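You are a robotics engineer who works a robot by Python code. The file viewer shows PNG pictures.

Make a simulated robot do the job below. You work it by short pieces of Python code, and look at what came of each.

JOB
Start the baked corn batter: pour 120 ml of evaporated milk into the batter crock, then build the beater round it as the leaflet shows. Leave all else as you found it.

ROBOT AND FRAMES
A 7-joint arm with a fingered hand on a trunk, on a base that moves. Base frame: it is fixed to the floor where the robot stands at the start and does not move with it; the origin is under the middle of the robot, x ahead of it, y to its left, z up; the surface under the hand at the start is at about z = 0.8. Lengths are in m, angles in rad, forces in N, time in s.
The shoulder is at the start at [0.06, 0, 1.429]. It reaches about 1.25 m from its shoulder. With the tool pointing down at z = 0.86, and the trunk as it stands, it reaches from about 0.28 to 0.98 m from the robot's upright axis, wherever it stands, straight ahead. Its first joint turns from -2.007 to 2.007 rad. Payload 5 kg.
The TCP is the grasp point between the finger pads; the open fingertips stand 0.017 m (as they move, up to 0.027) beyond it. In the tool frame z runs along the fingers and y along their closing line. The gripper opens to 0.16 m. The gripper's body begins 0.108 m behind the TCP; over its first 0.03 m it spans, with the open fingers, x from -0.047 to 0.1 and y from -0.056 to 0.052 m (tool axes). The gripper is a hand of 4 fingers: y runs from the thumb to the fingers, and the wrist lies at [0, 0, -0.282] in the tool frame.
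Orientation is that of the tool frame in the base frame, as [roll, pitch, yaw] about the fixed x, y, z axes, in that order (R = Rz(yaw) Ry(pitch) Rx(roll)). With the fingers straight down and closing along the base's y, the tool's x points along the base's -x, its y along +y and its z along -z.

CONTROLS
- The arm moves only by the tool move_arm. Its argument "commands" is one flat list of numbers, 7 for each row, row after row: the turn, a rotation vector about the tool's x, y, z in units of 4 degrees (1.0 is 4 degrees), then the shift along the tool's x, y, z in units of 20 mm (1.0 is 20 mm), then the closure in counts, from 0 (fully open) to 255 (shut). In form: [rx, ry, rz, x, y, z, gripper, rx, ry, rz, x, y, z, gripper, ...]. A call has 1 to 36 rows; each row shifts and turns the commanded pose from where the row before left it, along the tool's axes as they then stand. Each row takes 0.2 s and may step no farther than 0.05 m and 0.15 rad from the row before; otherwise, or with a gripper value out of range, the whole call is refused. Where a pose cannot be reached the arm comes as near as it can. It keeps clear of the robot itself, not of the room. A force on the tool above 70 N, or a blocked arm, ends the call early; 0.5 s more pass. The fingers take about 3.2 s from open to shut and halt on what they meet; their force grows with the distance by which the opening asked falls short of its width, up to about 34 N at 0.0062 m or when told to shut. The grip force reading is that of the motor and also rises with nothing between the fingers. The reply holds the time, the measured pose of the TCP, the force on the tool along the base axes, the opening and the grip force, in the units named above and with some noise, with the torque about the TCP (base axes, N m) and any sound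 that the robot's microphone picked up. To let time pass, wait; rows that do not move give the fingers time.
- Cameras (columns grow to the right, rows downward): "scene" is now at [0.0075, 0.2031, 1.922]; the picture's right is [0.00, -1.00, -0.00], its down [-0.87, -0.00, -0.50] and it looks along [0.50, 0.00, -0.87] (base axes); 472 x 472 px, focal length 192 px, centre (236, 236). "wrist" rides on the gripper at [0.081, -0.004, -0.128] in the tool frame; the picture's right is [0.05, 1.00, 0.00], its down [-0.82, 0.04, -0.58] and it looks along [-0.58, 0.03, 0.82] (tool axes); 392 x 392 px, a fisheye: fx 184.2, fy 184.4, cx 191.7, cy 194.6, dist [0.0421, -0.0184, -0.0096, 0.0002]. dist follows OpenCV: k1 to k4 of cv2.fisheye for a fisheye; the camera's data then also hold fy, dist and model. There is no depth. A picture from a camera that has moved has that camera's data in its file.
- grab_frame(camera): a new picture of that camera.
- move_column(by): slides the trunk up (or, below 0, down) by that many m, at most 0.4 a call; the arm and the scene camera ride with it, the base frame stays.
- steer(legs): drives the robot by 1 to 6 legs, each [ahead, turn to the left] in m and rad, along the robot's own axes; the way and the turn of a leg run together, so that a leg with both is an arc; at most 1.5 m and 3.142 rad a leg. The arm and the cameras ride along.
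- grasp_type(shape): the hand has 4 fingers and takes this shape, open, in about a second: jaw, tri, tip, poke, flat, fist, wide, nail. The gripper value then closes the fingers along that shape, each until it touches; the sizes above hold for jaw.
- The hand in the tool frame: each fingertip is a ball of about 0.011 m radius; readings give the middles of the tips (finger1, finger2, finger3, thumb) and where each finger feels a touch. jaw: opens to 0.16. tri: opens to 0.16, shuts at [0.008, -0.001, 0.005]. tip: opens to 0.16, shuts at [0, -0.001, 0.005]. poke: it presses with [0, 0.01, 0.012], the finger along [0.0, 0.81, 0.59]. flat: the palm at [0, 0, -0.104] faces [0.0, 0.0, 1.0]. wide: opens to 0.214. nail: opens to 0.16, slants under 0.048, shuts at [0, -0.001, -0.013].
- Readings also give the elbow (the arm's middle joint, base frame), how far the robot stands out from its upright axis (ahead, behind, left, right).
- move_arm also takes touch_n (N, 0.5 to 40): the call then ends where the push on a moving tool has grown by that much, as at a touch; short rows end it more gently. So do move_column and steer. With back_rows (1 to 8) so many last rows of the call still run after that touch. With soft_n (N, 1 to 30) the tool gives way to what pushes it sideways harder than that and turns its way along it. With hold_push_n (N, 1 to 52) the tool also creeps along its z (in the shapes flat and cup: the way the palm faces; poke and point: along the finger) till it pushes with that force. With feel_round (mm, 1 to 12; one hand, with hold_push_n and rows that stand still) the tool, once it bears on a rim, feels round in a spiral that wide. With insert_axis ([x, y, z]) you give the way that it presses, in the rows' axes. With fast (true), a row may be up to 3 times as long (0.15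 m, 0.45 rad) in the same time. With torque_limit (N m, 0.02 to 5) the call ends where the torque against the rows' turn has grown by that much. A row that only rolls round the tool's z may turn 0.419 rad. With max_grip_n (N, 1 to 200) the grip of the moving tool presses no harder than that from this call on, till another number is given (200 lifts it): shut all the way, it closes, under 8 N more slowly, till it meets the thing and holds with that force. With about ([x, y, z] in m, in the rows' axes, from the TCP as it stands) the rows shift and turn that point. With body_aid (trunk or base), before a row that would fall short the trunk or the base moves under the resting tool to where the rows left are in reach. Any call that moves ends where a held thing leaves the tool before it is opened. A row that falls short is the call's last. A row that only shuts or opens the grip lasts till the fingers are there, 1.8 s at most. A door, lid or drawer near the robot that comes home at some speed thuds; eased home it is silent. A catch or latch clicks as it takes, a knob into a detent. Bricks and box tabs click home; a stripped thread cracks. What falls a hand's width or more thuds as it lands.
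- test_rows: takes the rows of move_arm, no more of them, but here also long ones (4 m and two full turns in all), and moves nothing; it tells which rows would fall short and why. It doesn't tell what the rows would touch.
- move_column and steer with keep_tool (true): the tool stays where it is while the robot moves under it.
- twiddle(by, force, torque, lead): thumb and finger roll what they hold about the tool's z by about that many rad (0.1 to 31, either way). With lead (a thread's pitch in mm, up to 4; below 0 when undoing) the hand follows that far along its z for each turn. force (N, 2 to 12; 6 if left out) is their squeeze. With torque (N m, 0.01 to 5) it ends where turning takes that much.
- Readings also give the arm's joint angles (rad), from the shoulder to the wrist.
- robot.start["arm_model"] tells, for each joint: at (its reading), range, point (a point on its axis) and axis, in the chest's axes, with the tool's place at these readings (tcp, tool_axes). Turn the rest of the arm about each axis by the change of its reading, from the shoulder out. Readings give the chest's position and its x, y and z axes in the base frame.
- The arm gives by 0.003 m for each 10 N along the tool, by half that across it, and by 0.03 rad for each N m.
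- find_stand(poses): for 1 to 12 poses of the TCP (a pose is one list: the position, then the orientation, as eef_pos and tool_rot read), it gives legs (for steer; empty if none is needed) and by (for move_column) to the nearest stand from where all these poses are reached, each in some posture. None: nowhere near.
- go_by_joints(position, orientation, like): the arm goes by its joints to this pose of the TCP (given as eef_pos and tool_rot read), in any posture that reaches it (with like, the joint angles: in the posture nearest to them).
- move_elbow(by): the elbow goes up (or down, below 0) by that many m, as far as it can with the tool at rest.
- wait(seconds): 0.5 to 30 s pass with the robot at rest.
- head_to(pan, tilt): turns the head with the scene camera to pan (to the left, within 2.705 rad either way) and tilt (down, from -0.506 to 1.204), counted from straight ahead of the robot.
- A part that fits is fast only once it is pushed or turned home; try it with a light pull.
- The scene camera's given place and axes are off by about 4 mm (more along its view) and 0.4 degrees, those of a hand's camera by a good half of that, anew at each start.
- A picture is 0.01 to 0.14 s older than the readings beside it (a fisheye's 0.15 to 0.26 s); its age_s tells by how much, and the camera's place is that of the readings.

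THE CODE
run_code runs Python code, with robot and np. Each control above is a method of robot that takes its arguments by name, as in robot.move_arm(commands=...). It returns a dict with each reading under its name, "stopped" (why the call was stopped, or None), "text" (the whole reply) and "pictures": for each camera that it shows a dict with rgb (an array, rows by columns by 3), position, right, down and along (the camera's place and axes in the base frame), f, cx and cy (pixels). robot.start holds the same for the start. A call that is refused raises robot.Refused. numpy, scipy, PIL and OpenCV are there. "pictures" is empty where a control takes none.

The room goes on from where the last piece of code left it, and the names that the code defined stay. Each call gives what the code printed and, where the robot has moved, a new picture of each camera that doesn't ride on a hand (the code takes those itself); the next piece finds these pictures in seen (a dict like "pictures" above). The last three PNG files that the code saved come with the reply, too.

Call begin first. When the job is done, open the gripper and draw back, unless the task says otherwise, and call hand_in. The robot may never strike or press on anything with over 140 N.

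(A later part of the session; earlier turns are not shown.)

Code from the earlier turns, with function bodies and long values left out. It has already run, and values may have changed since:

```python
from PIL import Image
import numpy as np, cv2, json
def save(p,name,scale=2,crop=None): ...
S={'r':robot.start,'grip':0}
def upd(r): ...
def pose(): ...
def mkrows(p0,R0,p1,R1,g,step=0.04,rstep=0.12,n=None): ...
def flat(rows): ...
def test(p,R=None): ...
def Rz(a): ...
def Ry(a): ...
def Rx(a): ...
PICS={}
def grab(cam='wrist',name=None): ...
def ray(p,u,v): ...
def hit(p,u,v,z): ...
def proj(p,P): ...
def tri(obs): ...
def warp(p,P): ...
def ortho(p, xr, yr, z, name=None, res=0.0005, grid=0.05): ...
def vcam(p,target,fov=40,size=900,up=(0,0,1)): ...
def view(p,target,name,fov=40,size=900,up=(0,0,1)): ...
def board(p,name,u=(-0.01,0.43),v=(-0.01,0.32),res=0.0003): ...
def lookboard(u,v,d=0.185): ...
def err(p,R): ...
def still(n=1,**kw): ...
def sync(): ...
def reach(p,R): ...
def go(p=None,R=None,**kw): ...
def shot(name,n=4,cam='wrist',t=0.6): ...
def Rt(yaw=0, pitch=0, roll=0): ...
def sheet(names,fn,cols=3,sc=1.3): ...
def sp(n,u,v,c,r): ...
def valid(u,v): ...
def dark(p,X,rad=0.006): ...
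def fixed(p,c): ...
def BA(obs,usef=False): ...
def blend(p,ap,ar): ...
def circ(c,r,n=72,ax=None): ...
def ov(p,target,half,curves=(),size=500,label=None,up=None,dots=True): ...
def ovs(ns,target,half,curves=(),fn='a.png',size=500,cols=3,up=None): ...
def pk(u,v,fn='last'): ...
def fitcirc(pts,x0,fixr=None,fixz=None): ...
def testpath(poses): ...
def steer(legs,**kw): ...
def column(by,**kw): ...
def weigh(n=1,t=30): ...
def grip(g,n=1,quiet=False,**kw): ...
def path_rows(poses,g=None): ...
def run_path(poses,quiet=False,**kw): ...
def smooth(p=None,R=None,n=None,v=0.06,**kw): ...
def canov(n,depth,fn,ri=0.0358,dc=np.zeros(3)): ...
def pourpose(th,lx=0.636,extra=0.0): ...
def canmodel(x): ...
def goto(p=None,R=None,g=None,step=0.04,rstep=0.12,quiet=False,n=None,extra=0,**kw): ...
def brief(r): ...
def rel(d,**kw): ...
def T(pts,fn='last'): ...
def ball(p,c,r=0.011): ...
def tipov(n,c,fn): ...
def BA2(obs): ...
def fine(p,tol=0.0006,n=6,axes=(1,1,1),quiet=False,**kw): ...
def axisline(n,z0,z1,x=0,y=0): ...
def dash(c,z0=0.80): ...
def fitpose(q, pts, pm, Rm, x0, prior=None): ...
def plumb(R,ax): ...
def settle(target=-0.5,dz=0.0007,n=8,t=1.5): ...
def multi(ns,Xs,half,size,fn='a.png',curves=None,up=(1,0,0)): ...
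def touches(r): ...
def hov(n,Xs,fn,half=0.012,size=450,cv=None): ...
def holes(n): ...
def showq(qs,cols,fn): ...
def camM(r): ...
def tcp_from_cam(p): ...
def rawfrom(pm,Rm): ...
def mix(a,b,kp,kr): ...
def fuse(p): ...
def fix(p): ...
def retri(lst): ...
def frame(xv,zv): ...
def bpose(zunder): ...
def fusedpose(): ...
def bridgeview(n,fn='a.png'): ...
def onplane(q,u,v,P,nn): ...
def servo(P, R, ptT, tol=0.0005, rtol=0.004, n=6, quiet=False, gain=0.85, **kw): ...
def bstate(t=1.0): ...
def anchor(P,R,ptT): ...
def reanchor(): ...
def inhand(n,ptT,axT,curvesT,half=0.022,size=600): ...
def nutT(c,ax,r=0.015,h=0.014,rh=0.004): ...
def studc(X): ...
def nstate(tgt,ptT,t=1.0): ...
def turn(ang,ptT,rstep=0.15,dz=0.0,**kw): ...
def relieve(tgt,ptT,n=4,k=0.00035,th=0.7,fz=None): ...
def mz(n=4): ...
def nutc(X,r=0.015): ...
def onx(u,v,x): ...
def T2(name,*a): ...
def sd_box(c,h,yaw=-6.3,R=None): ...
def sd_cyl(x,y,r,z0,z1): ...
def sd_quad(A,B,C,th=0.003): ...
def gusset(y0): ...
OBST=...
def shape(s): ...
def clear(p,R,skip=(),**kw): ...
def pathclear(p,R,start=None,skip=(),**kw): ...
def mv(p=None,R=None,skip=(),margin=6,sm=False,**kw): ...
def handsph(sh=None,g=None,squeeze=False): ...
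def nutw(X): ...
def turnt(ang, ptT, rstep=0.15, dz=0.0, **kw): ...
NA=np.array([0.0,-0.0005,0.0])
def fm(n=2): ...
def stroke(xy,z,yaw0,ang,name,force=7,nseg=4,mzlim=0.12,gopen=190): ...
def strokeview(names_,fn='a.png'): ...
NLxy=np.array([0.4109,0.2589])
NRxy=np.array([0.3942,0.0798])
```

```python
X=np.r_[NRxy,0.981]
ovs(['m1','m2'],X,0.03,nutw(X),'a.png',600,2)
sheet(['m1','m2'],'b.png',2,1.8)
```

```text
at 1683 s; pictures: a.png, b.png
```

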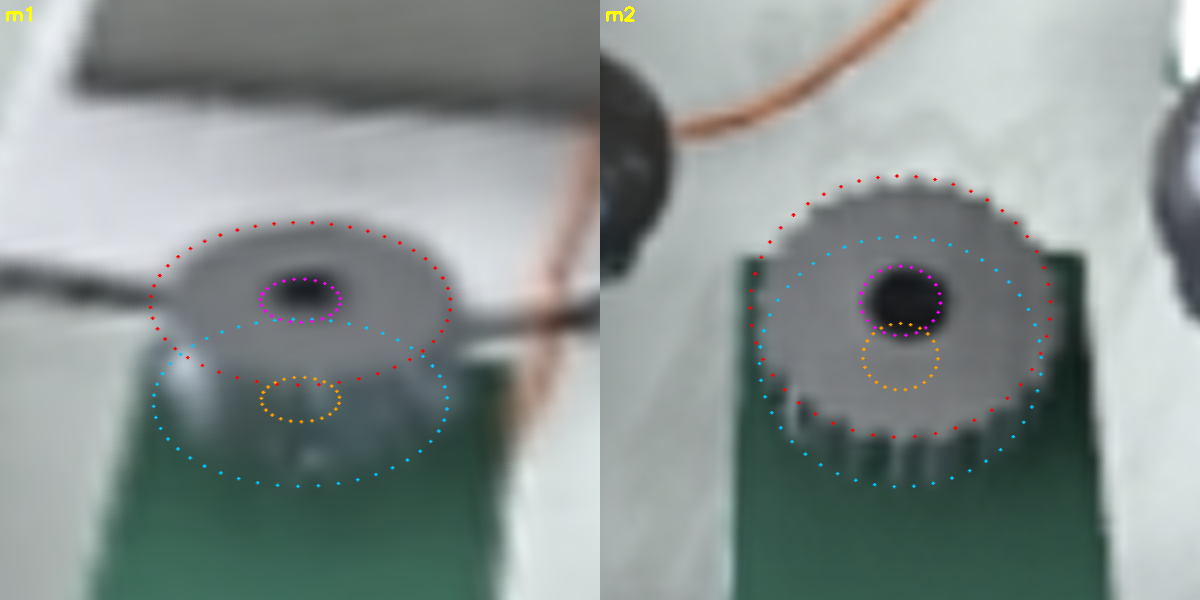

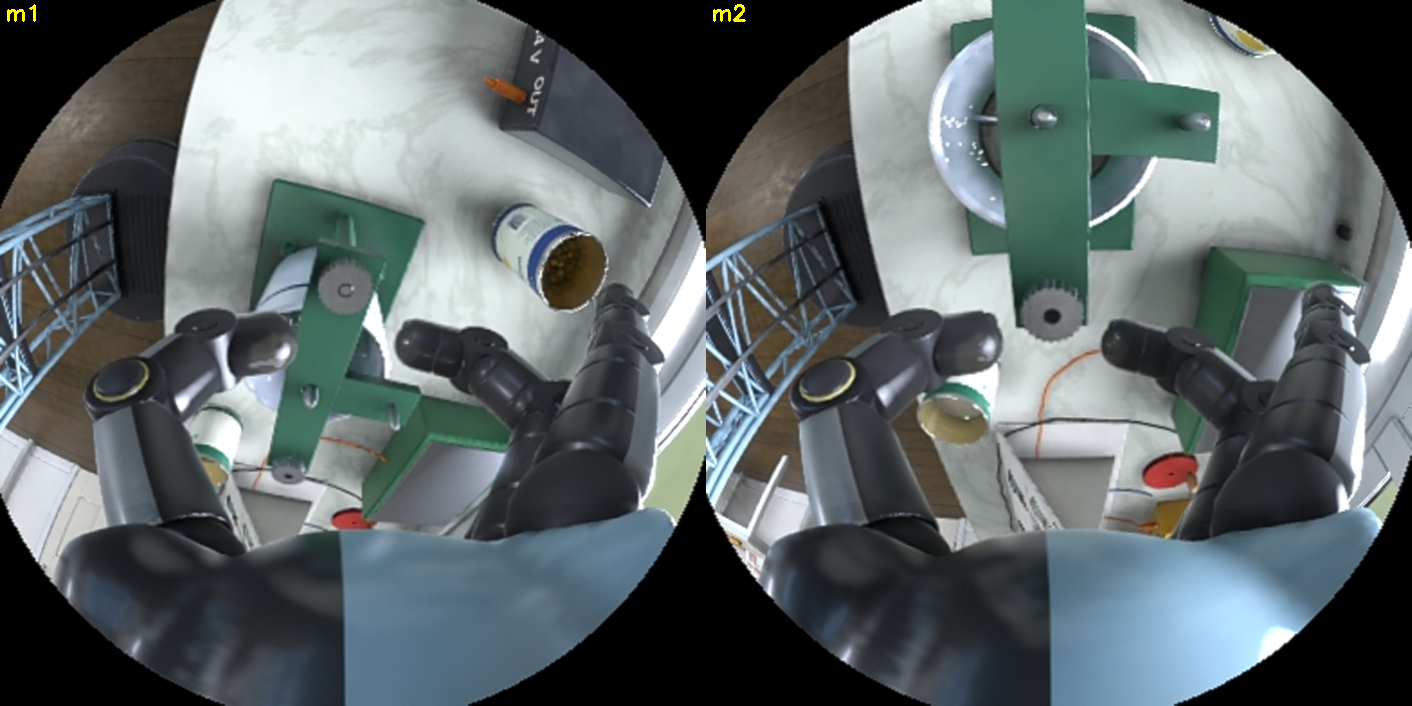

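```python
NRxy=np.array([0.3947,0.0800])
stroke(NRxy,0.9682,-100,3.0,'sR1')
stroke(NRxy,0.9677,-100,3.0,'sR2')
strokeview(['sR1','sR2'])
```

```text
sR1 e [ 0.2  0.1 -0.4] F [-2.2  0.4  0. ] Mz 0.05 0.0256 6.9 ['touch: [-, [-0.0011, 0.0139, -0.0124], -, [0.0011, -0.0164, -0.014]]']
    [0.3945, 0.0791, 0.9679] 0.646 F [-0.6  0.5  0. ] M [-0.    0.02  0.04] 0.0253 6.5 ['touch: [-, [-0.0006, 0.0132, -0.0118], -, [0.0012, -0.016, -0.0144]]']
    [0.3942, 0.0795, 0.9679] -0.106 F [-1.   0.1  0.5] M [-0.04 -0.02  0.04] 0.0254 3.0 ['touch: [-, [-0.0009, 0.0147, -0.0105], -, [0.0012, -0.0152, -0.0141]]']
    [0.395, 0.0804, 0.9677] -0.854 F [-0.   2.9  0.4] M [-0.03  0.01  0.04] 0.025 7.7 ['touch: [-, [-0.0017, 0.0134, -0.0122], -, [0.0007, -0.016, -0.0139]]']
    [0.3951, 0.0795, 0.9685] -1.6 F [-2.1 -1.  -0.5] M [-0.   -0.02  0.05] 0.0246 7.1 ['touch: [-, [-0.0011, 0.0154, -0.011], -, [0.0009, -0.0137, -0.0144]]']
sR2 e [0.1 0.6 0.4] F [-1.3  0.6 -0.1] Mz -0.01 0.0255 7.2 ['touch: [-, [-0.0009, 0.0136, -0.0119], -, [-0.0023, -0.0152, -0.0135]]']
    [0.3952, 0.0788, 0.9676] 0.646 F [-0.6  2.4 -0. ] M [-0.04 -0.04  0.02] 0.0247 7.0 ['touch: [-, [0.0014, 0.0132, -0.0119], -, [-0.0007, -0.016, -0.014]]']
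    [0.3961, 0.0795, 0.9682] -0.102 F [-0.5 -2.2 -0.1] M [ 0.04  0.   -0.02] 0.026 2.5 ['touch: [-, [0.0012, 0.0142, -0.0122], -, [-0.0015, -0.0141, -0.0131]]']
    [0.3928, 0.0787, 0.9683] -0.85 F [0.4 2.2 0.9] M [-0.02  0.01  0.05] 0.0248 6.8 ['touch: [-, [0.0007, 0.013, -0.0123], -, [0.0001, -0.016, -0.0131]]']
    [0.3932, 0.0784, 0.9688] -1.604 F [-0.8  1.9  0.2] M [-0.06 -0.02  0.02] 0.0247 6.8 ['touch: [-, [0.0, 0.0133, -0.0126], -, [0.0, -0.0145, -0.0134]]']
at 1739 s; pictures: scene, a.png
```

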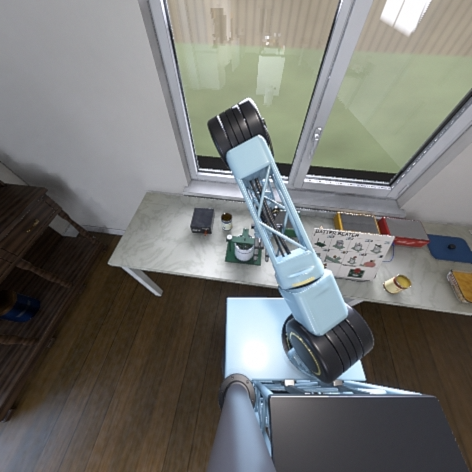

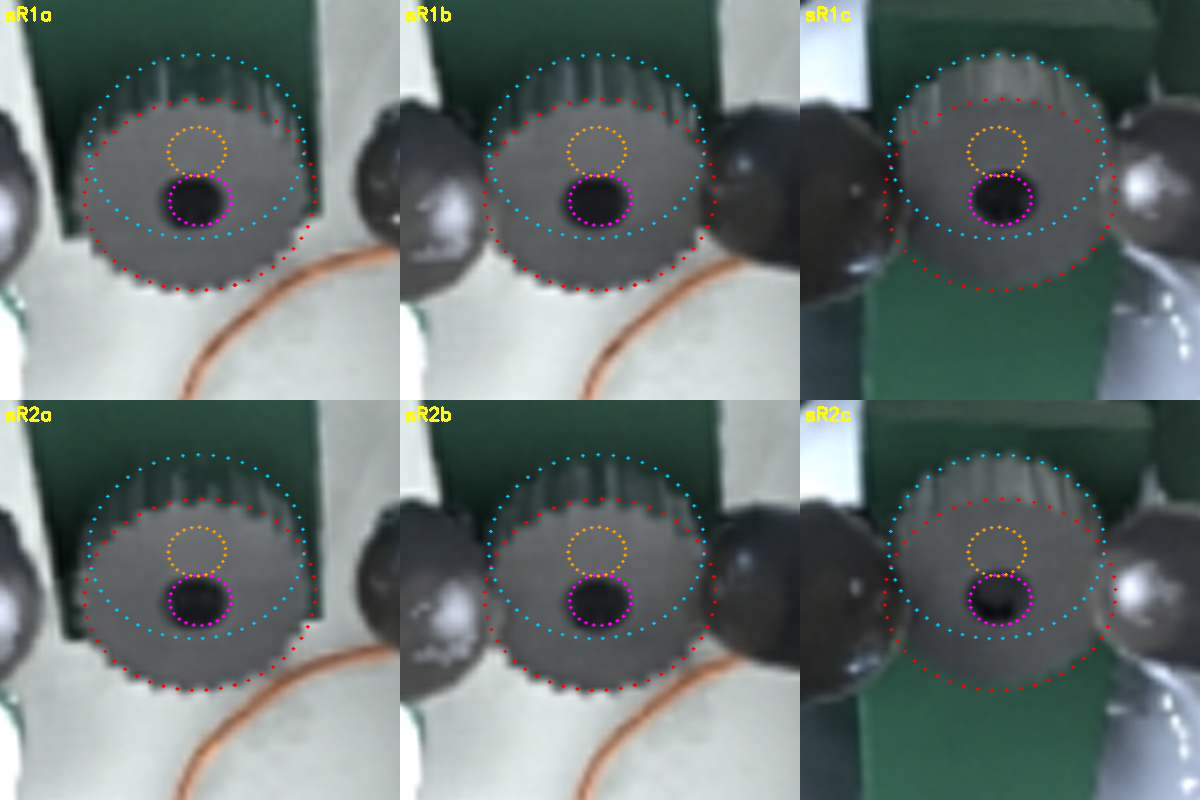

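```python
NRxy=np.array([0.3944,0.0802])
stroke(NRxy,0.9673,-100,3.0,'sR3')
stroke(NRxy,0.9669,-100,3.0,'sR4')
stroke(NRxy,0.9665,-100,3.0,'sR5')
strokeview(['sR3','sR4','sR5'])
```

```text
sR3 e [-0.3  0.1 -0.2] F [-0.6  0.1 -0.1] Mz 0.025 0.0257 6.9 ['touch: [-, [-0.0013, 0.0137, -0.0111], -, [0.0015, -0.0152, -0.0139]]']
    [0.3948, 0.0798, 0.9676] 0.646 F [-3.2  0.4  0. ] M [-0.01 -0.02  0.04] 0.0253 6.9 ['touch: [-, [-0.0007, 0.0141, -0.0116], -, [0.0009, -0.0162, -0.0138]]']
    [0.3956, 0.0792, 0.9669] -0.101 F [-1.6  0.  -0.3] M [-0.02 -0.03  0.02] 0.0248 7.2 ['touch: [-, [-0.0013, 0.0142, -0.0119], -, [0.0016, -0.0151, -0.0141]]']
    [0.395, 0.08, 0.9677] -0.852 F [-0.9  0.8 -0. ] M [-0.02 -0.02  0.02] 0.0249 7.4 ['touch: [-, [-0.0003, 0.0153, -0.0122], -, [0.001, -0.0152, -0.0144]]']
    [0.394, 0.0804, 0.9684] -1.599 F [-0.2 -1.  -0. ] M [0.04 0.02 0.03] 0.0249 6.8 ['touch: [-, [-0.0008, 0.0154, -0.0122], -, [0.0012, -0.0149, -0.014]]']
sR4 e [0.5 0.8 0.7] F [-0.2  0.4 -0.1] Mz 0.015 0.0247 7.2 ['touch: [-, [-0.0001, 0.0136, -0.0118], -, [-0.0019, -0.0162, -0.014]]']
    [0.3937, 0.0801, 0.9677] 0.648 F [ 1.7 -1.5 -0. ] M [0.01 0.   0.  ] 0.0243 6.8 ['touch: [-, [0.0008, 0.0141, -0.0114], -, [-0.0017, -0.0148, -0.0142]]']
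    [0.3934, 0.0797, 0.9678] -0.108 F [ 1.3 -3.2  0.1] M [ 0.02 -0.01  0.03] 0.0242 6.6 ['touch: [-, [0.0015, 0.0152, -0.0109], -, [-0.0009, -0.0152, -0.0124]]']
    [0.3944, 0.0783, 0.9674] -0.85 F [-1.  -0.6  0.5] M [0. 0. 0.] 0.0252 3.0 ['touch: [-, [0.0012, 0.014, -0.0108], -, [-0.0009, -0.0145, -0.0129]]']
    [0.3953, 0.0794, 0.9666] -1.601 F [-3.1 -3.4 -0.2] M [ 0.03 -0.05  0.03] 0.0244 7.2 ['touch: [-, [-0.0005, 0.0148, -0.0116], -, [0.0001, -0.0138, -0.0128]]']
sR5 e [-1.2  0.6 -1.1] F [ 1.2 -0.1  0. ] Mz 0.03 0.0258 6.9 ['touch: [-, [-0.0011, 0.0147, -0.0127], -, [0.0008, -0.0149, -0.0136]]']
    [0.3942, 0.0809, 0.9667] 0.645 F [ 1.8 -0.8 -1.3] M [-0.02  0.    0.03] 0.0252 7.0 ['touch: [-, [-0.0017, 0.0148, -0.0119], -, [0.0022, -0.0149, -0.0138]]']
    [0.3946, 0.0807, 0.967] -0.1 F [ 0.1 -2.1 -0. ] M [ 0.02 -0.    0.05] 0.0248 6.7 ['touch: [-, [-0.0004, 0.0158, -0.0121], -, [0.0016, -0.0147, -0.0134]]']
    [0.3938, 0.0794, 0.9658] -0.852 F [ 2.3 -1.1  0.1] M [0.   0.02 0.01] 0.0242 6.9 ['touch: [-, [-0.0013, 0.0148, -0.0121], -, [0.0012, -0.0158, -0.0125]]']
    [0.392, 0.0806, 0.9651] -1.604 F [-1.2 -3.4 -0.2] M [ 0.04 -0.02 -0.  ] 0.0242 6.8 ['touch: [-, [-0.0009, 0.014, -0.0121], -, [0.002, -0.015, -0.0135]]']
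at 1830 s; pictures: scene, a.png
```

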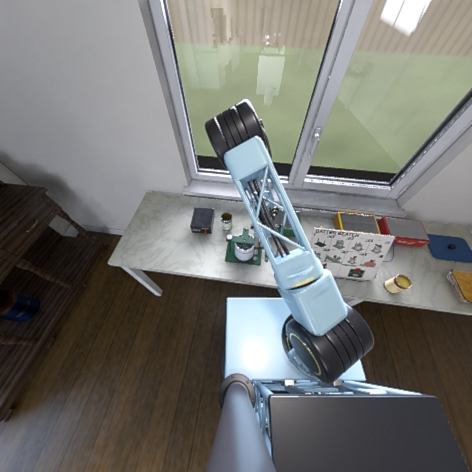

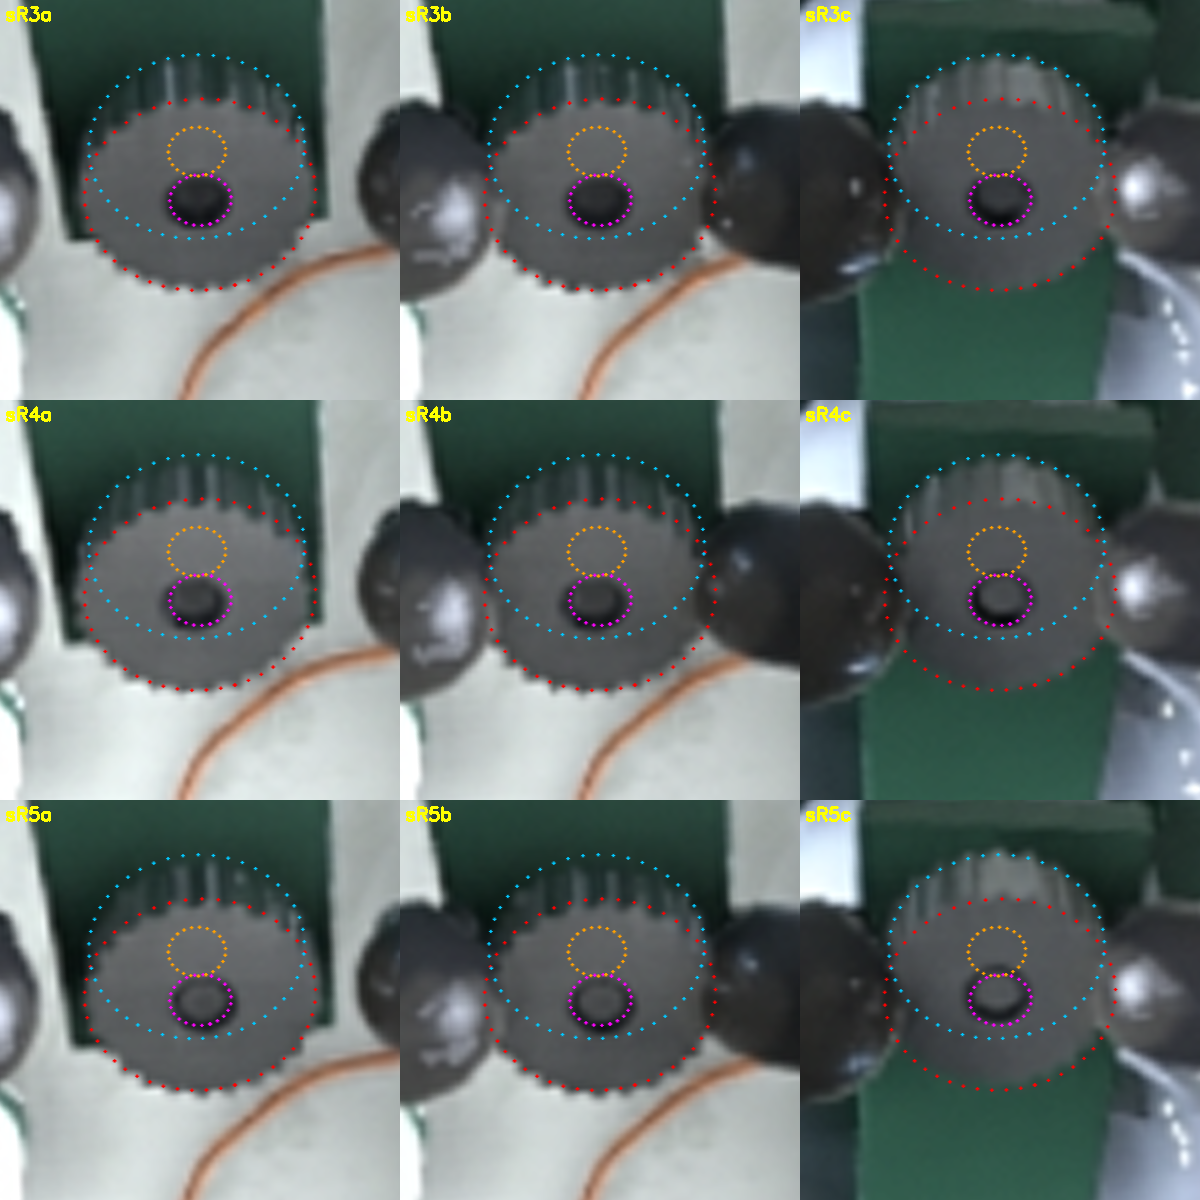

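```python
NRxy=np.array([0.3942,0.0798])
stroke(NRxy,0.9663,-100,3.0,'sR6',nseg=6)
stroke(NRxy,0.9662,-100,3.0,'sR7',nseg=6)
strokeview(['sR6','sR7'])
```

```text
sR6 e [ 0.3  0.3 -0.1] F [-1.2  0.1 -0. ] Mz 0.015 0.0256 7.0 ['touch: [-, [0.0005, 0.0142, -0.0115], -, [0.0001, -0.0159, -0.0137]]']
    [0.3947, 0.08, 0.9653] 0.896 F [ 0.1 -0.9  0.2] M [ 0.01 -0.01  0.04] 0.0251 7.0 ['touch: [-, [-0.0003, 0.0157, -0.0118], -, [-0.0012, -0.0146, -0.013]]']
    [0.3951, 0.08, 0.9655] 0.398 F [-0.1 -0.2  0.2] M [0.   0.02 0.02] 0.0251 7.1 ['touch: [-, [0.0014, 0.0153, -0.012], -, [-0.0013, -0.0154, -0.0134]]']
    [0.3952, 0.0797, 0.966] -0.101 F [-0.1 -1.  -0.2] M [0.01 0.   0.02] 0.0245 7.1 ['touch: [-, [0.0014, 0.0145, -0.0111], -, [-0.0012, -0.0153, -0.0127]]']
    [0.3946, 0.0783, 0.9652] -0.6 F [-0.1 -0.9  0.2] M [-0.   -0.02  0.02] 0.0244 7.2 ['touch: [-, [0.0011, 0.0139, -0.0117], -, [-0.0012, -0.0152, -0.013]]']
    [0.3931, 0.0792, 0.9654] -1.104 F [-0.4 -3.1  0.3] M [0.03 0.02 0.03] 0.0242 7.2 ['touch: [-, [0.0014, 0.0146, -0.0123], -, [-0.0012, -0.0146, -0.0131]]']
    [0.3927, 0.0789, 0.9663] -1.603 F [-0.8 -0.9 -0.3] M [ 0.03 -0.04  0.03] 0.0243 7.3 ['touch: [-, [0.0009, 0.0145, -0.012], -, [-0.0006, -0.015, -0.0128]]']
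sR7 e [-1.2 -0.7  0.5] F [ 1.7 -0.3 -0.2] Mz -0.005 0.0243 7.0 ['touch: [-, [-0.0001, 0.0136, -0.0127], -, [0.0016, -0.0149, -0.0133]]']
    [0.3937, 0.0791, 0.9653] 0.897 F [-0.2 -1.1  0.6] M [-0.02  0.    0.04] 0.0243 7.2 ['touch: [-, [-0.001, 0.0134, -0.0124], -, [0.0009, -0.0159, -0.0129]]']
    [0.3936, 0.0793, 0.9652] 0.395 F [-3.5  0.2  0.2] M [ 0.   -0.07  0.04] 0.0243 6.5 ['touch: [-, [-0.0009, 0.0129, -0.0118], -, [0.0013, -0.0157, -0.0129]]']
    [0.3933, 0.08, 0.9657] -0.107 F [-0.8  0.5  0. ] M [ 0.   -0.03  0.04] 0.0242 6.5 ['touch: [-, [-0.001, 0.0133, -0.0122], -, [0.0012, -0.0159, -0.0114]]']
    [0.3929, 0.0805, 0.966] -0.6 F [-1.2  1.2  0. ] M [-0.   -0.02  0.11] 0.0239 7.2 ['touch: [-, [-0.001, 0.0131, -0.0118], -, [0.0011, -0.015, -0.0115]]']
    [0.3919, 0.0795, 0.9671] -1.103 F [-0.2  3.2  1.3] M [0.   0.   0.09] 0.0245 7.1 ['touch: [-, [0.0011, 0.0141, -0.012], -, [0.001, -0.0159, -0.0121]]']
    [0.3925, 0.0811, 0.9689] -1.599 F [1.7 2.  1.5] M [-0.03  0.01  0.06] 0.0245 6.3 ['touch: [-, [0.0011, 0.0134, -0.01], -, [0.0021, -0.0164, -0.0097]]']
at 1896 s; pictures: scene, a.png
```

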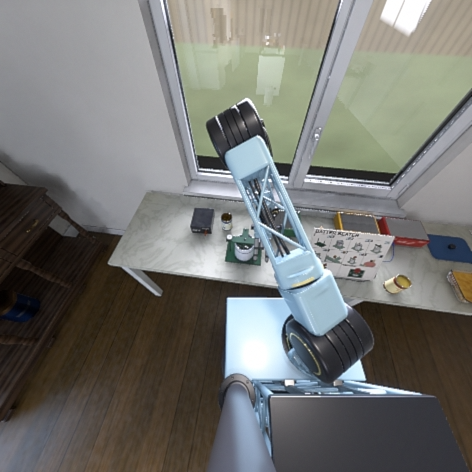

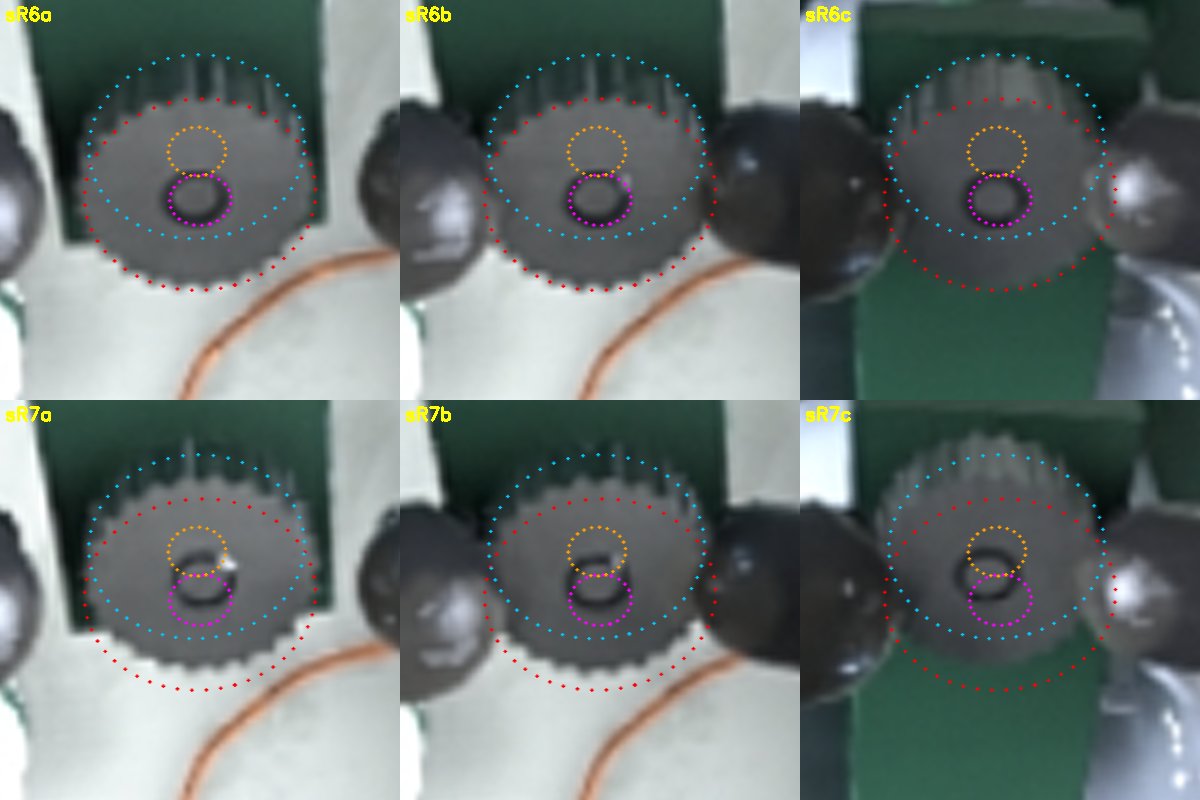

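```python
mv(np.r_[S['cmd'][0][:2],0.995],skip=('postL','postR','nutR','bridge'))
shot('m3')
mv(None,Rt(-185),skip=('nutR',),rstep=0.14);shot('m4')
mv(None,Rt(-100),skip=('nutR',),rstep=0.14);shot('m5')
X=np.r_[NRxy,0.9772]
ovs(['m3','m4','m5'],X,0.025,nutw(X),'a.png',500,3,up=(1,0,0))
```

```text
at 1904 s; pictures: scene, a.png
```

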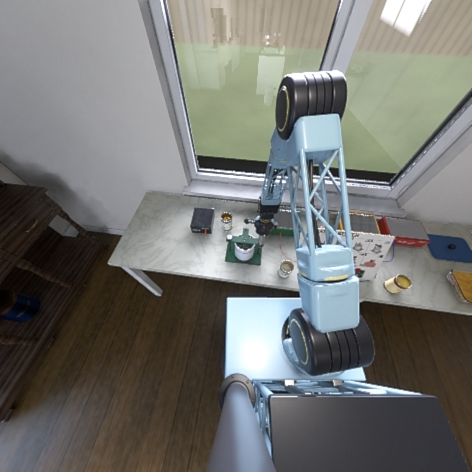

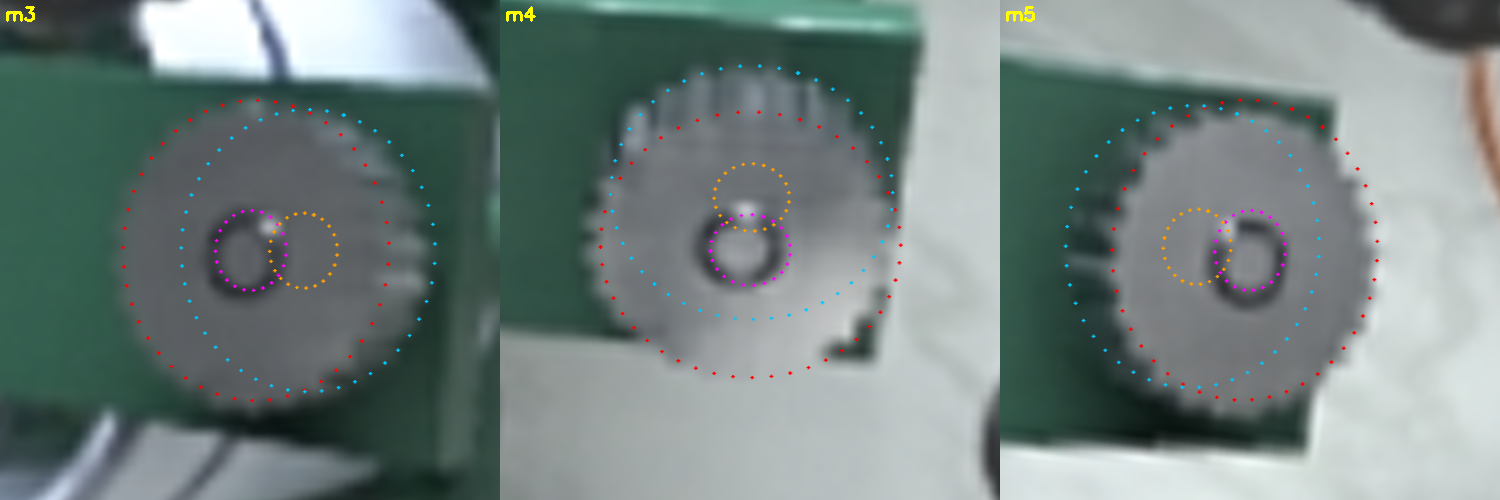

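```python
def snug(xy,z,yaw0,name,force=15,step=0.12,nmax=6,mzlim=0.24,gopen=190):
    R0=Rt(yaw0)
    if S['grip']!=gopen: grip(200,1,quiet=True);grip(gopen,1,quiet=True)
    mv(np.r_[S['cmd'][0][:2],max(z+0.014,S['cmd'][0][2])],skip=('postL','postR','nutR','nutL','bridge'))
    mv(np.r_[xy,z+0.014],R0,skip=('postL','postR','nutR','nutL','bridge'),rstep=0.14)
    goto(np.r_[xy,z+0.002]-R0@NA,quiet=True,step=0.004,touch_n=4)
    e,er=servo(np.r_[xy,z],R0,NA,tol=0.0006,rtol=0.009,n=5,quiet=True,gain=0.7,touch_n=4)
    anchor(np.r_[xy,z]+e*0.5,R0,NA)
    shot(name+'a',2)
    grip(205,1,quiet=True,max_grip_n=force);grip(230,5,quiet=True,max_grip_n=force)
    F,M=fm();print(name,'e',(e*1000).round(1),'F',F.round(1),'Mz',M[2].round(3),S['r']['gripper_width'],S['r']['gripper_force'],touches(S['r']))
    shot(name+'b',2,t=0.5)
    for i in range(nmax):
        if np.abs(F[:2]).max()>2: rel(np.r_[np.clip(F[:2]*0.00015,-0.001,0.001),0],quiet=True)
        r=turnt(step,NA)
        F,M=fm(3);print('   ',S['r']['eef_pos'],S['r']['tool_rot'][2],'F',F.round(1),'M',M.round(2),S['r']['gripper_width'],S['r']['gripper_force'],touches(S['r']))
        if r['stopped'] or np.linalg.norm(F[:2])>5.5 or M[2]>mzlim:break
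    shot(name+'c',2,t=0.5)
    grip(200,2,quiet=True);grip(gopen,1,quiet=True)
NRxy=np.array([0.3936,0.0804])
snug(NRxy,0.9642,-86,'tR1')
strokeview(['tR1'])
```

```text
tR1 e [1.5 0.3 0.4] F [-1.3 -0.3 -0.1] Mz 0.05 0.0234 15.1 ['touch: [-, [0.0, 0.0142, -0.0114], -, [0.001, -0.0161, -0.0132]]']
    [0.3943, 0.0808, 0.9641] 1.528 F [-0.9 -0.7  0.4] M [-0.01 -0.05  0.16] 0.0233 15.2 ['touch: [-, [-0.0012, 0.0136, -0.0113], -, [0.0006, -0.0165, -0.0137]]']
    [0.3942, 0.0807, 0.9643] 1.406 F [-0.6 -0.7  0. ] M [ 0.01 -0.03  0.18] 0.0234 14.8 ['touch: [-, [-0.0007, 0.0139, -0.0119], -, [0.0002, -0.0163, -0.0136]]']
    [0.3943, 0.0807, 0.9642] 1.293 F [-0.4 -0.3  0.1] M [ 0.01 -0.04  0.19] 0.0234 15.1 ['touch: [-, [-0.0003, 0.0138, -0.0115], -, [-0.0007, -0.0152, -0.0139]]']
    [0.3948, 0.082, 0.9645] 1.165 F [ 1.9  2.7 -0. ] M [-0.04  0.01  0.15] 0.0229 15.1 ['touch: [-, [-0.0008, 0.0139, -0.0124], -, [-0.0018, -0.0149, -0.0138]]']
    [0.395, 0.0802, 0.9635] 1.05 F [0.8 0.1 0.2] M [-0.01 -0.01  0.15] 0.0228 14.5 ['touch: [-, [-0.0007, 0.0144, -0.0121], -, [0.0002, -0.0151, -0.0147]]']
    [0.3954, 0.0805, 0.9636] 0.928 F [-0.2 -1.   0. ] M [0.05 0.01 0.2 ] 0.0229 14.6 ['touch: [-, [-0.001, 0.0138, -0.0129], -, [0.0004, -0.0151, -0.0138]]']
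at 1933 s; pictures: scene, a.png
```

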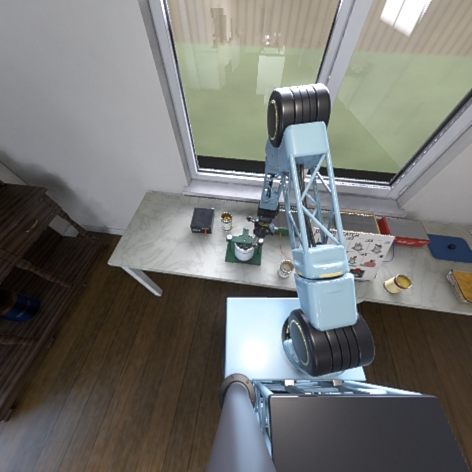

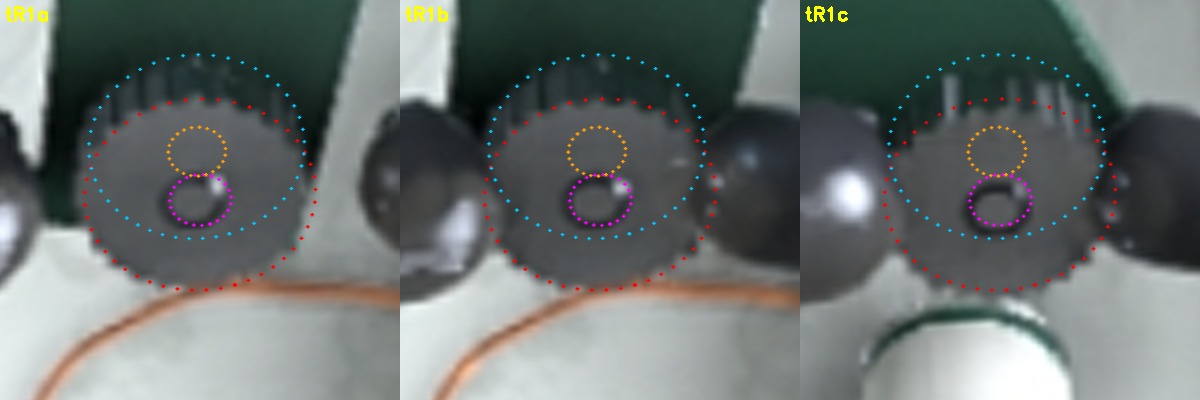

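```python
def snug2(xy,z,yaw0,name,force=24,step=0.06,nmax=8,mzlim=0.33,gopen=190):
    R0=Rt(yaw0)
    if S['grip']!=gopen: grip(200,1,quiet=True);grip(gopen,1,quiet=True)
    mv(np.r_[S['cmd'][0][:2],max(z+0.014,S['cmd'][0][2])],skip=('postL','postR','nutR','nutL','bridge'))
    mv(np.r_[xy,z+0.014],R0,skip=('postL','postR','nutR','nutL','bridge'),rstep=0.14)
    goto(np.r_[xy,z+0.002]-R0@NA,quiet=True,step=0.004,touch_n=4)
    e,er=servo(np.r_[xy,z],R0,NA,tol=0.0006,rtol=0.009,n=5,quiet=True,gain=0.7,touch_n=4)
    anchor(np.r_[xy,z]+e*0.5,R0,NA)
    grip(205,1,quiet=True,max_grip_n=force);grip(236,5,quiet=True,max_grip_n=force)
    F,M=fm();print(name,'e',(e*1000).round(1),'F',F.round(1),'Mz',M[2].round(3),S['r']['gripper_width'],S['r']['gripper_force'],touches(S['r']))
    shot(name+'_0',4,t=0.5);ns=[name+'_0']
    for i in range(nmax):
        if np.abs(F[:2]).max()>2: rel(np.r_[np.clip(F[:2]*0.00015,-0.001,0.001),0],quiet=True)
        r=turnt(step,NA)
        F,M=fm(4);print('   ',S['r']['eef_pos'],S['r']['tool_rot'][2],'F',F.round(1),'M',M.round(2),S['r']['gripper_width'],S['r']['gripper_force'],touches(S['r']))
        shot(name+f'_{i+1}',4,t=0.5);ns.append(name+f'_{i+1}')
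        if r['stopped'] or np.linalg.norm(F[:2])>5.5 or M[2]>mzlim:break
    grip(200,2,quiet=True);grip(gopen,1,quiet=True)
    return ns
def knurl(ns,xy,ztop,fn='a.png',world=False):
    ims=[]
    for n in ns:
        p=PICS[n];pm,Rm=p['tcp'];a0=np.arctan2(Rm[1,0],Rm[0,0]) if not world else np.arctan2(PICS[ns[0]]['tcp'][1][1,0],PICS[ns[0]]['tcp'][1][0,0])
        a=a0+np.linspace(-np.pi,np.pi,1200)[None,:]+np.pi*0;rr=np.linspace(0.012,0.019,110)[:,None]
        P=np.stack([xy[0]+rr*np.cos(a),xy[1]+rr*np.sin(a),np.full((110,1200),ztop)],-1)
        P=np.roll(P,300,1)
        im=warp(p,P).astype(float);im=np.clip((im-20)*2,0,255).astype(np.uint8).copy();cv2.putText(im,n,(5,15),0,0.5,(255,255,0),1);ims.append(im)
    Image.fromarray(np.vstack(ims)).save(fn)
ns=snug2(np.array([0.3937,0.0804]),0.9640,-86,'tR2')
knurl(ns,[0.3937,0.0804],0.9772)
```

```text
tR2 e [-0.1  0.3 -0.5] F [-1.7  0.1 -0.2] Mz -0.04 0.0223 23.9 ['touch: [-, [0.0004, 0.0142, -0.012], -, [-0.0013, -0.0159, -0.0142]]']
    [0.3939, 0.0795, 0.9641] 1.584 F [-1.  -0.6 -0. ] M [ 0.02 -0.04  0.11] 0.022 23.5 ['touch: [-, [-0.0008, 0.0136, -0.0117], -, [0.0012, -0.0165, -0.0139]]']
    [0.394, 0.0799, 0.9641] 1.527 F [-0.8 -1.3 -0.1] M [ 0.02 -0.04  0.16] 0.022 24.2 ['touch: [-, [-0.0009, 0.0139, -0.0117], -, [0.0004, -0.0157, -0.0145]]']
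    [0.3958, 0.0801, 0.9637] 1.47 F [-1.  -0.6 -1.8] M [ 0.02 -0.04  0.23] 0.0218 24.5 ['touch: [-, [-0.0006, 0.0133, -0.0118], -, [0.0003, -0.0164, -0.0143]]']
    [0.3957, 0.0803, 0.9638] 1.41 F [-1.  -0.3 -0.7] M [ 0.01 -0.06  0.23] 0.0213 23.7 ['touch: [-, [0.0009, 0.014, -0.0119], -, [0.0014, -0.0148, -0.0136]]']
    [0.3958, 0.0803, 0.9637] 1.356 F [-0.8 -0.6 -0.1] M [ 0.02 -0.02  0.24] 0.0216 24.2 ['touch: [-, [0.0005, 0.0143, -0.0124], -, [0.0009, -0.0153, -0.014]]']
    [0.3958, 0.0803, 0.9637] 1.295 F [-0.9 -1.1 -0.2] M [ 0.01 -0.05  0.28] 0.0216 24.6 ['touch: [-, [-0.001, 0.0135, -0.0115], -, [0.0016, -0.014, -0.0137]]']
    [0.3958, 0.0803, 0.9637] 1.227 F [-0.6 -0.4  0.2] M [ 0.02 -0.04  0.28] 0.0217 24.0 ['touch: [-, [-0.0008, 0.0138, -0.0113], -, [0.0012, -0.0152, -0.0144]]']
    [0.3959, 0.08, 0.9638] 1.171 F [-0.6  0.1  0.1] M [ 0.01 -0.03  0.3 ] 0.0217 24.1 ['touch: [-, [-0.0017, 0.0142, -0.0116], -, [0.0011, -0.0158, -0.0145]]']
at 1972 s; pictures: scene, a.png
```

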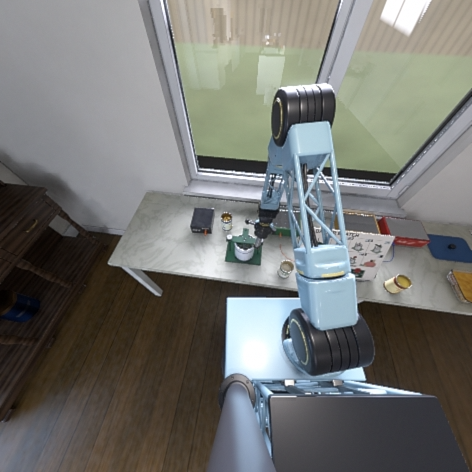

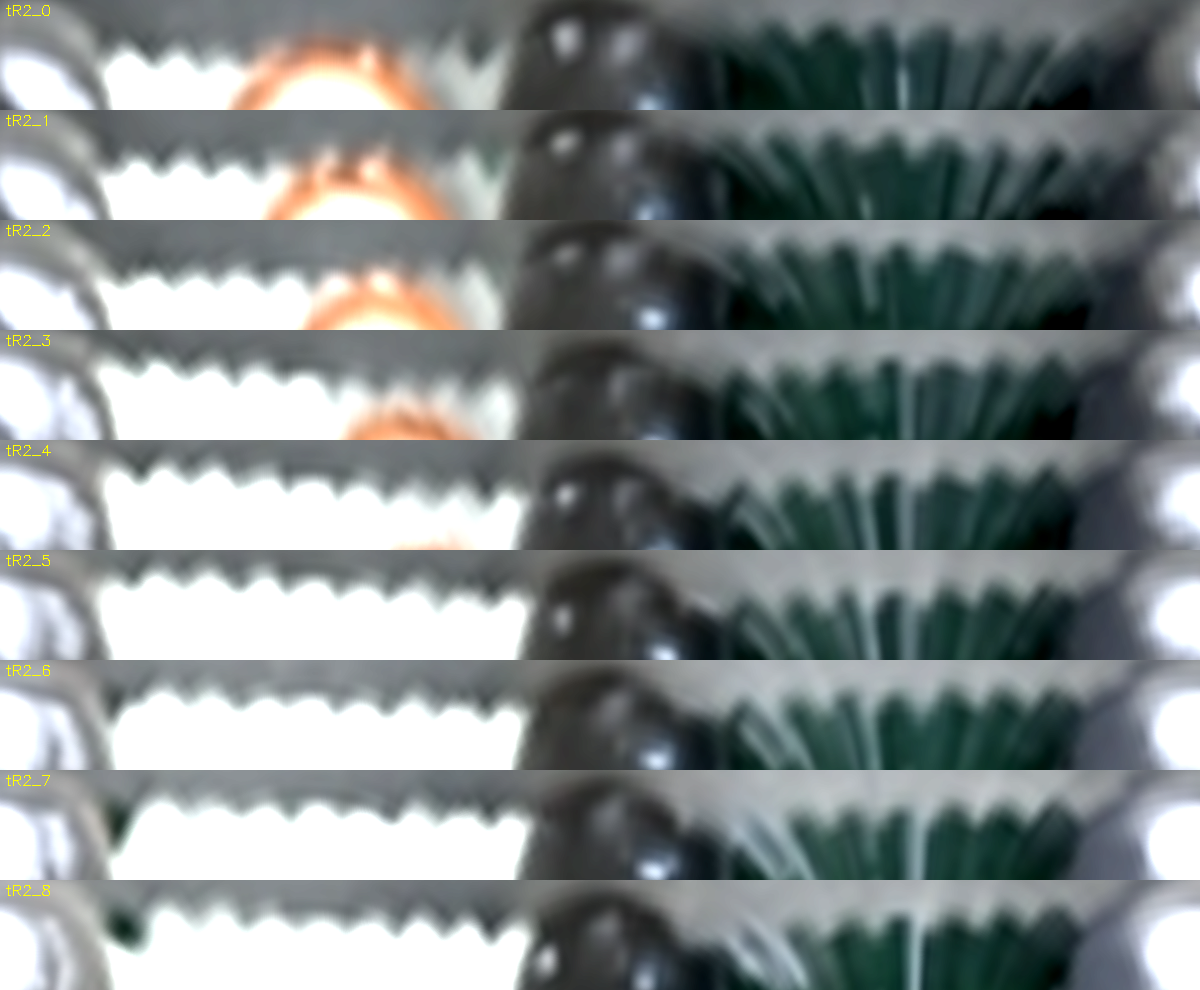

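```python
OBST['nutR']=sd_cyl(0.3937,0.0804,0.015,0.965,0.979)
mv(np.r_[S['cmd'][0][:2],1.02],skip=('postL','postR','nutR','bridge'))
mv(np.r_[0.40,0.17,1.03],Rt(-10),rstep=0.14)
mv(np.r_[NLxy,1.02],Rt(10),rstep=0.14)
mv(np.r_[NLxy,0.995],Rt(10));shot('m6')
mv(None,Rt(100),rstep=0.14);shot('m7')
X=np.r_[NLxy,0.9772]
ovs(['m6','m7'],X,0.025,nutw(X),'a.png',500,3,up=(1,0,0))
```

```text
at 1981 s; pictures: scene, a.png
```

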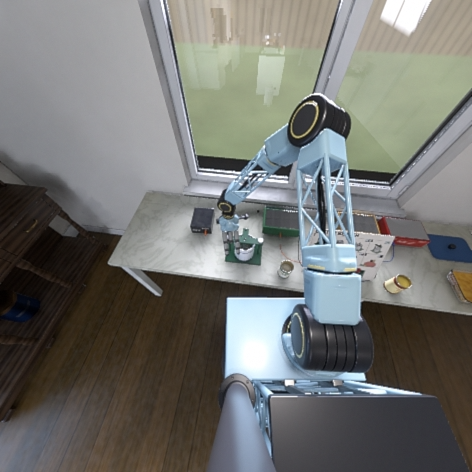

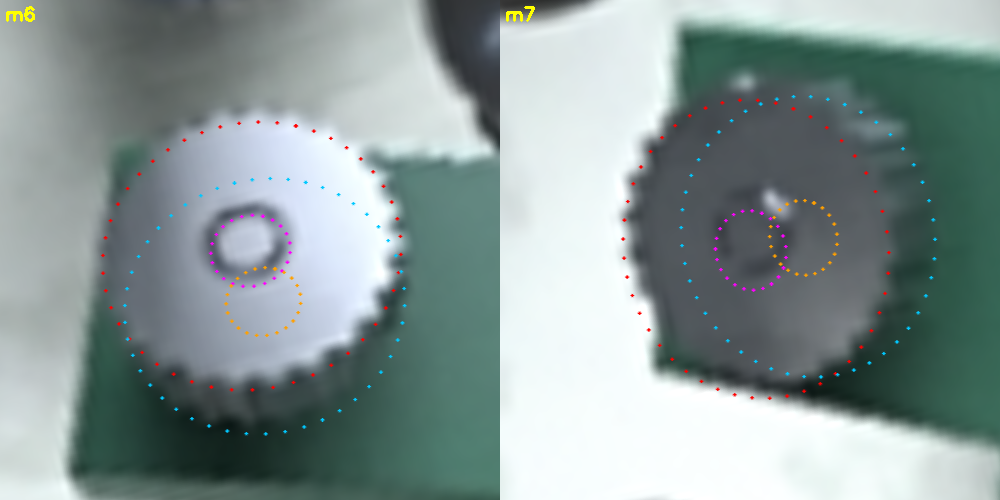

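```python
NLxy=np.array([0.4124,0.2590])
ns=snug2(NLxy,0.9642,103,'tL1',step=0.09,nmax=7,mzlim=0.28)
knurl(ns,NLxy,0.9772)
```

```text
tL1 e [-0.5 -1.  -1. ] F [-1.3 -1.3  0. ] Mz 0.065 0.0236 23.8 ['touch: [-, [-0.0019, 0.0153, -0.0116], -, [-0.0001, -0.0133, -0.015]]']
    [0.4111, 0.2583, 0.9638] -1.427 F [-0.9 -1.5 -0. ] M [-0.    0.01  0.12] 0.0231 23.4 ['touch: [-, [-0.0004, 0.0152, -0.0124], -, [0.0001, -0.014, -0.0133]]']
    [0.4123, 0.2582, 0.9645] -1.52 F [-1.6 -0.9 -0.5] M [-0.    0.02  0.14] 0.0228 24.2 ['touch: [-, [-0.0009, 0.015, -0.0116], -, [-0.001, -0.0138, -0.0143]]']
    [0.4121, 0.2581, 0.9643] -1.607 F [-1.3 -2.3  0. ] M [0.01 0.01 0.16] 0.023 23.9 ['touch: [-, [-0.0015, 0.0147, -0.0125], -, [-0.0005, -0.0138, -0.0141]]']
    [0.4117, 0.2561, 0.9642] -1.703 F [ 0.9 -3.2 -0. ] M [0.02 0.05 0.18] 0.0232 24.2 ['touch: [-, [-0.0007, 0.0154, -0.0121], -, [-0.0009, -0.0149, -0.014]]']
    [0.4116, 0.2561, 0.9641] -1.789 F [-0.2 -4.9  0. ] M [0.06 0.04 0.2 ] 0.0231 23.9 ['touch: [-, [-0.0026, 0.0147, -0.0118], -, [-0.001, -0.0151, -0.0138]]']
    [0.4102, 0.2565, 0.9644] -1.882 F [-2.  -3.2 -2.5] M [0.02 0.   0.1 ] 0.0222 23.9 ['touch: [-, [-0.0017, 0.0147, -0.0117], -, [-0.0023, -0.0133, -0.0138]]']
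    [0.4099, 0.2548, 0.9647] -1.97 F [-4.9 -5.  -2.4] M [ 0.05 -0.03  0.2 ] 0.0224 24.0 ['touch: [-, [-0.0033, 0.0149, -0.0123], -, [-0.0026, -0.0136, -0.0136]]']
at 2020 s; pictures: scene, a.png
```

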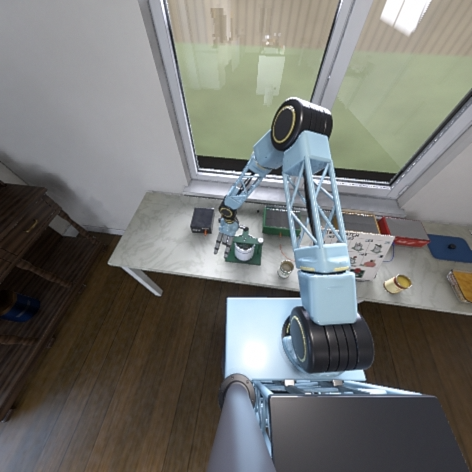

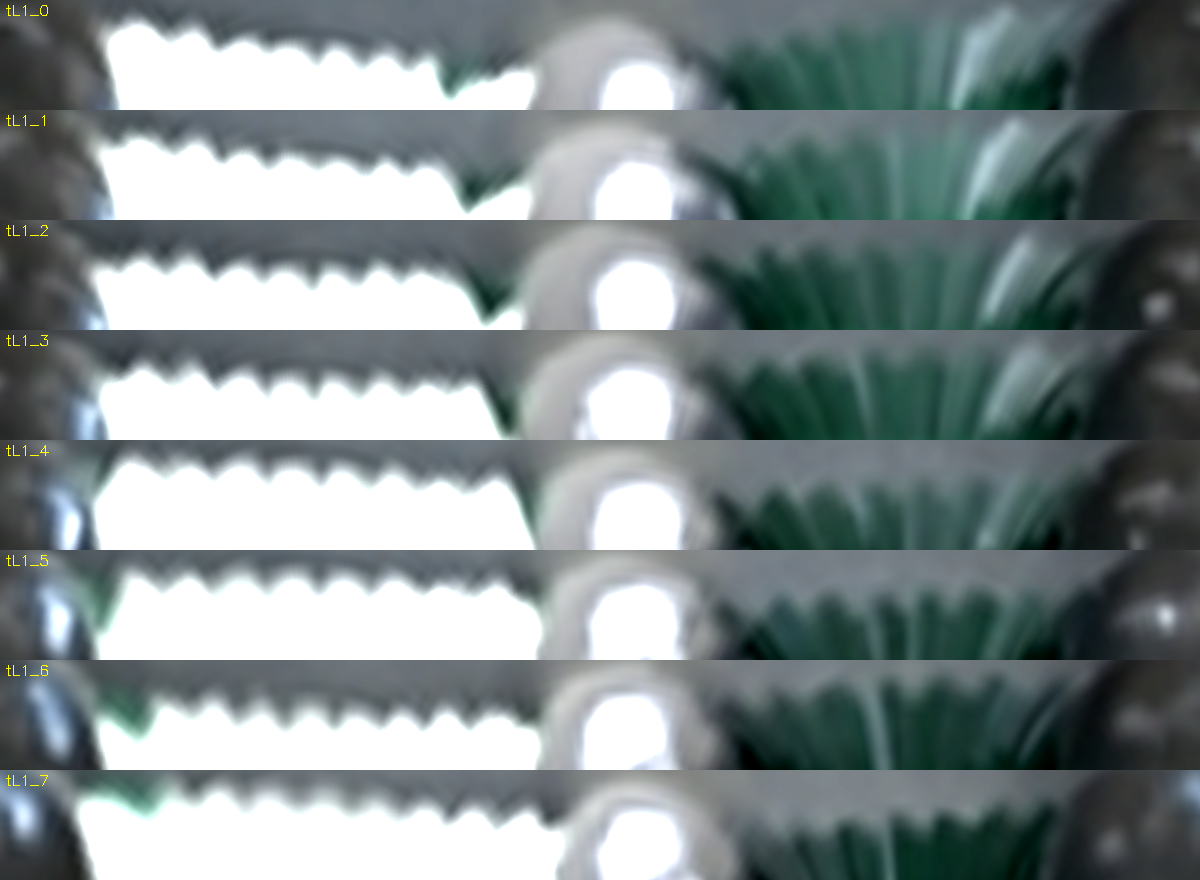

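```python
mv(np.r_[S['cmd'][0][:2],0.99],skip=('postL','postR','nutR','bridge'))
mv(np.r_[NLxy,0.99],Rt(10),rstep=0.14);shot('m8')
mv(None,Rt(55),rstep=0.14);shot('m9')
mv(None,Rt(103),rstep=0.14);shot('m10')
X=np.r_[NLxy,0.9772]
ovs(['m8','m9','m10'],X,0.025,nutw(X),'a.png',500,3,up=(1,0,0))
```

```text
at 2028 s; pictures: scene, a.png
```

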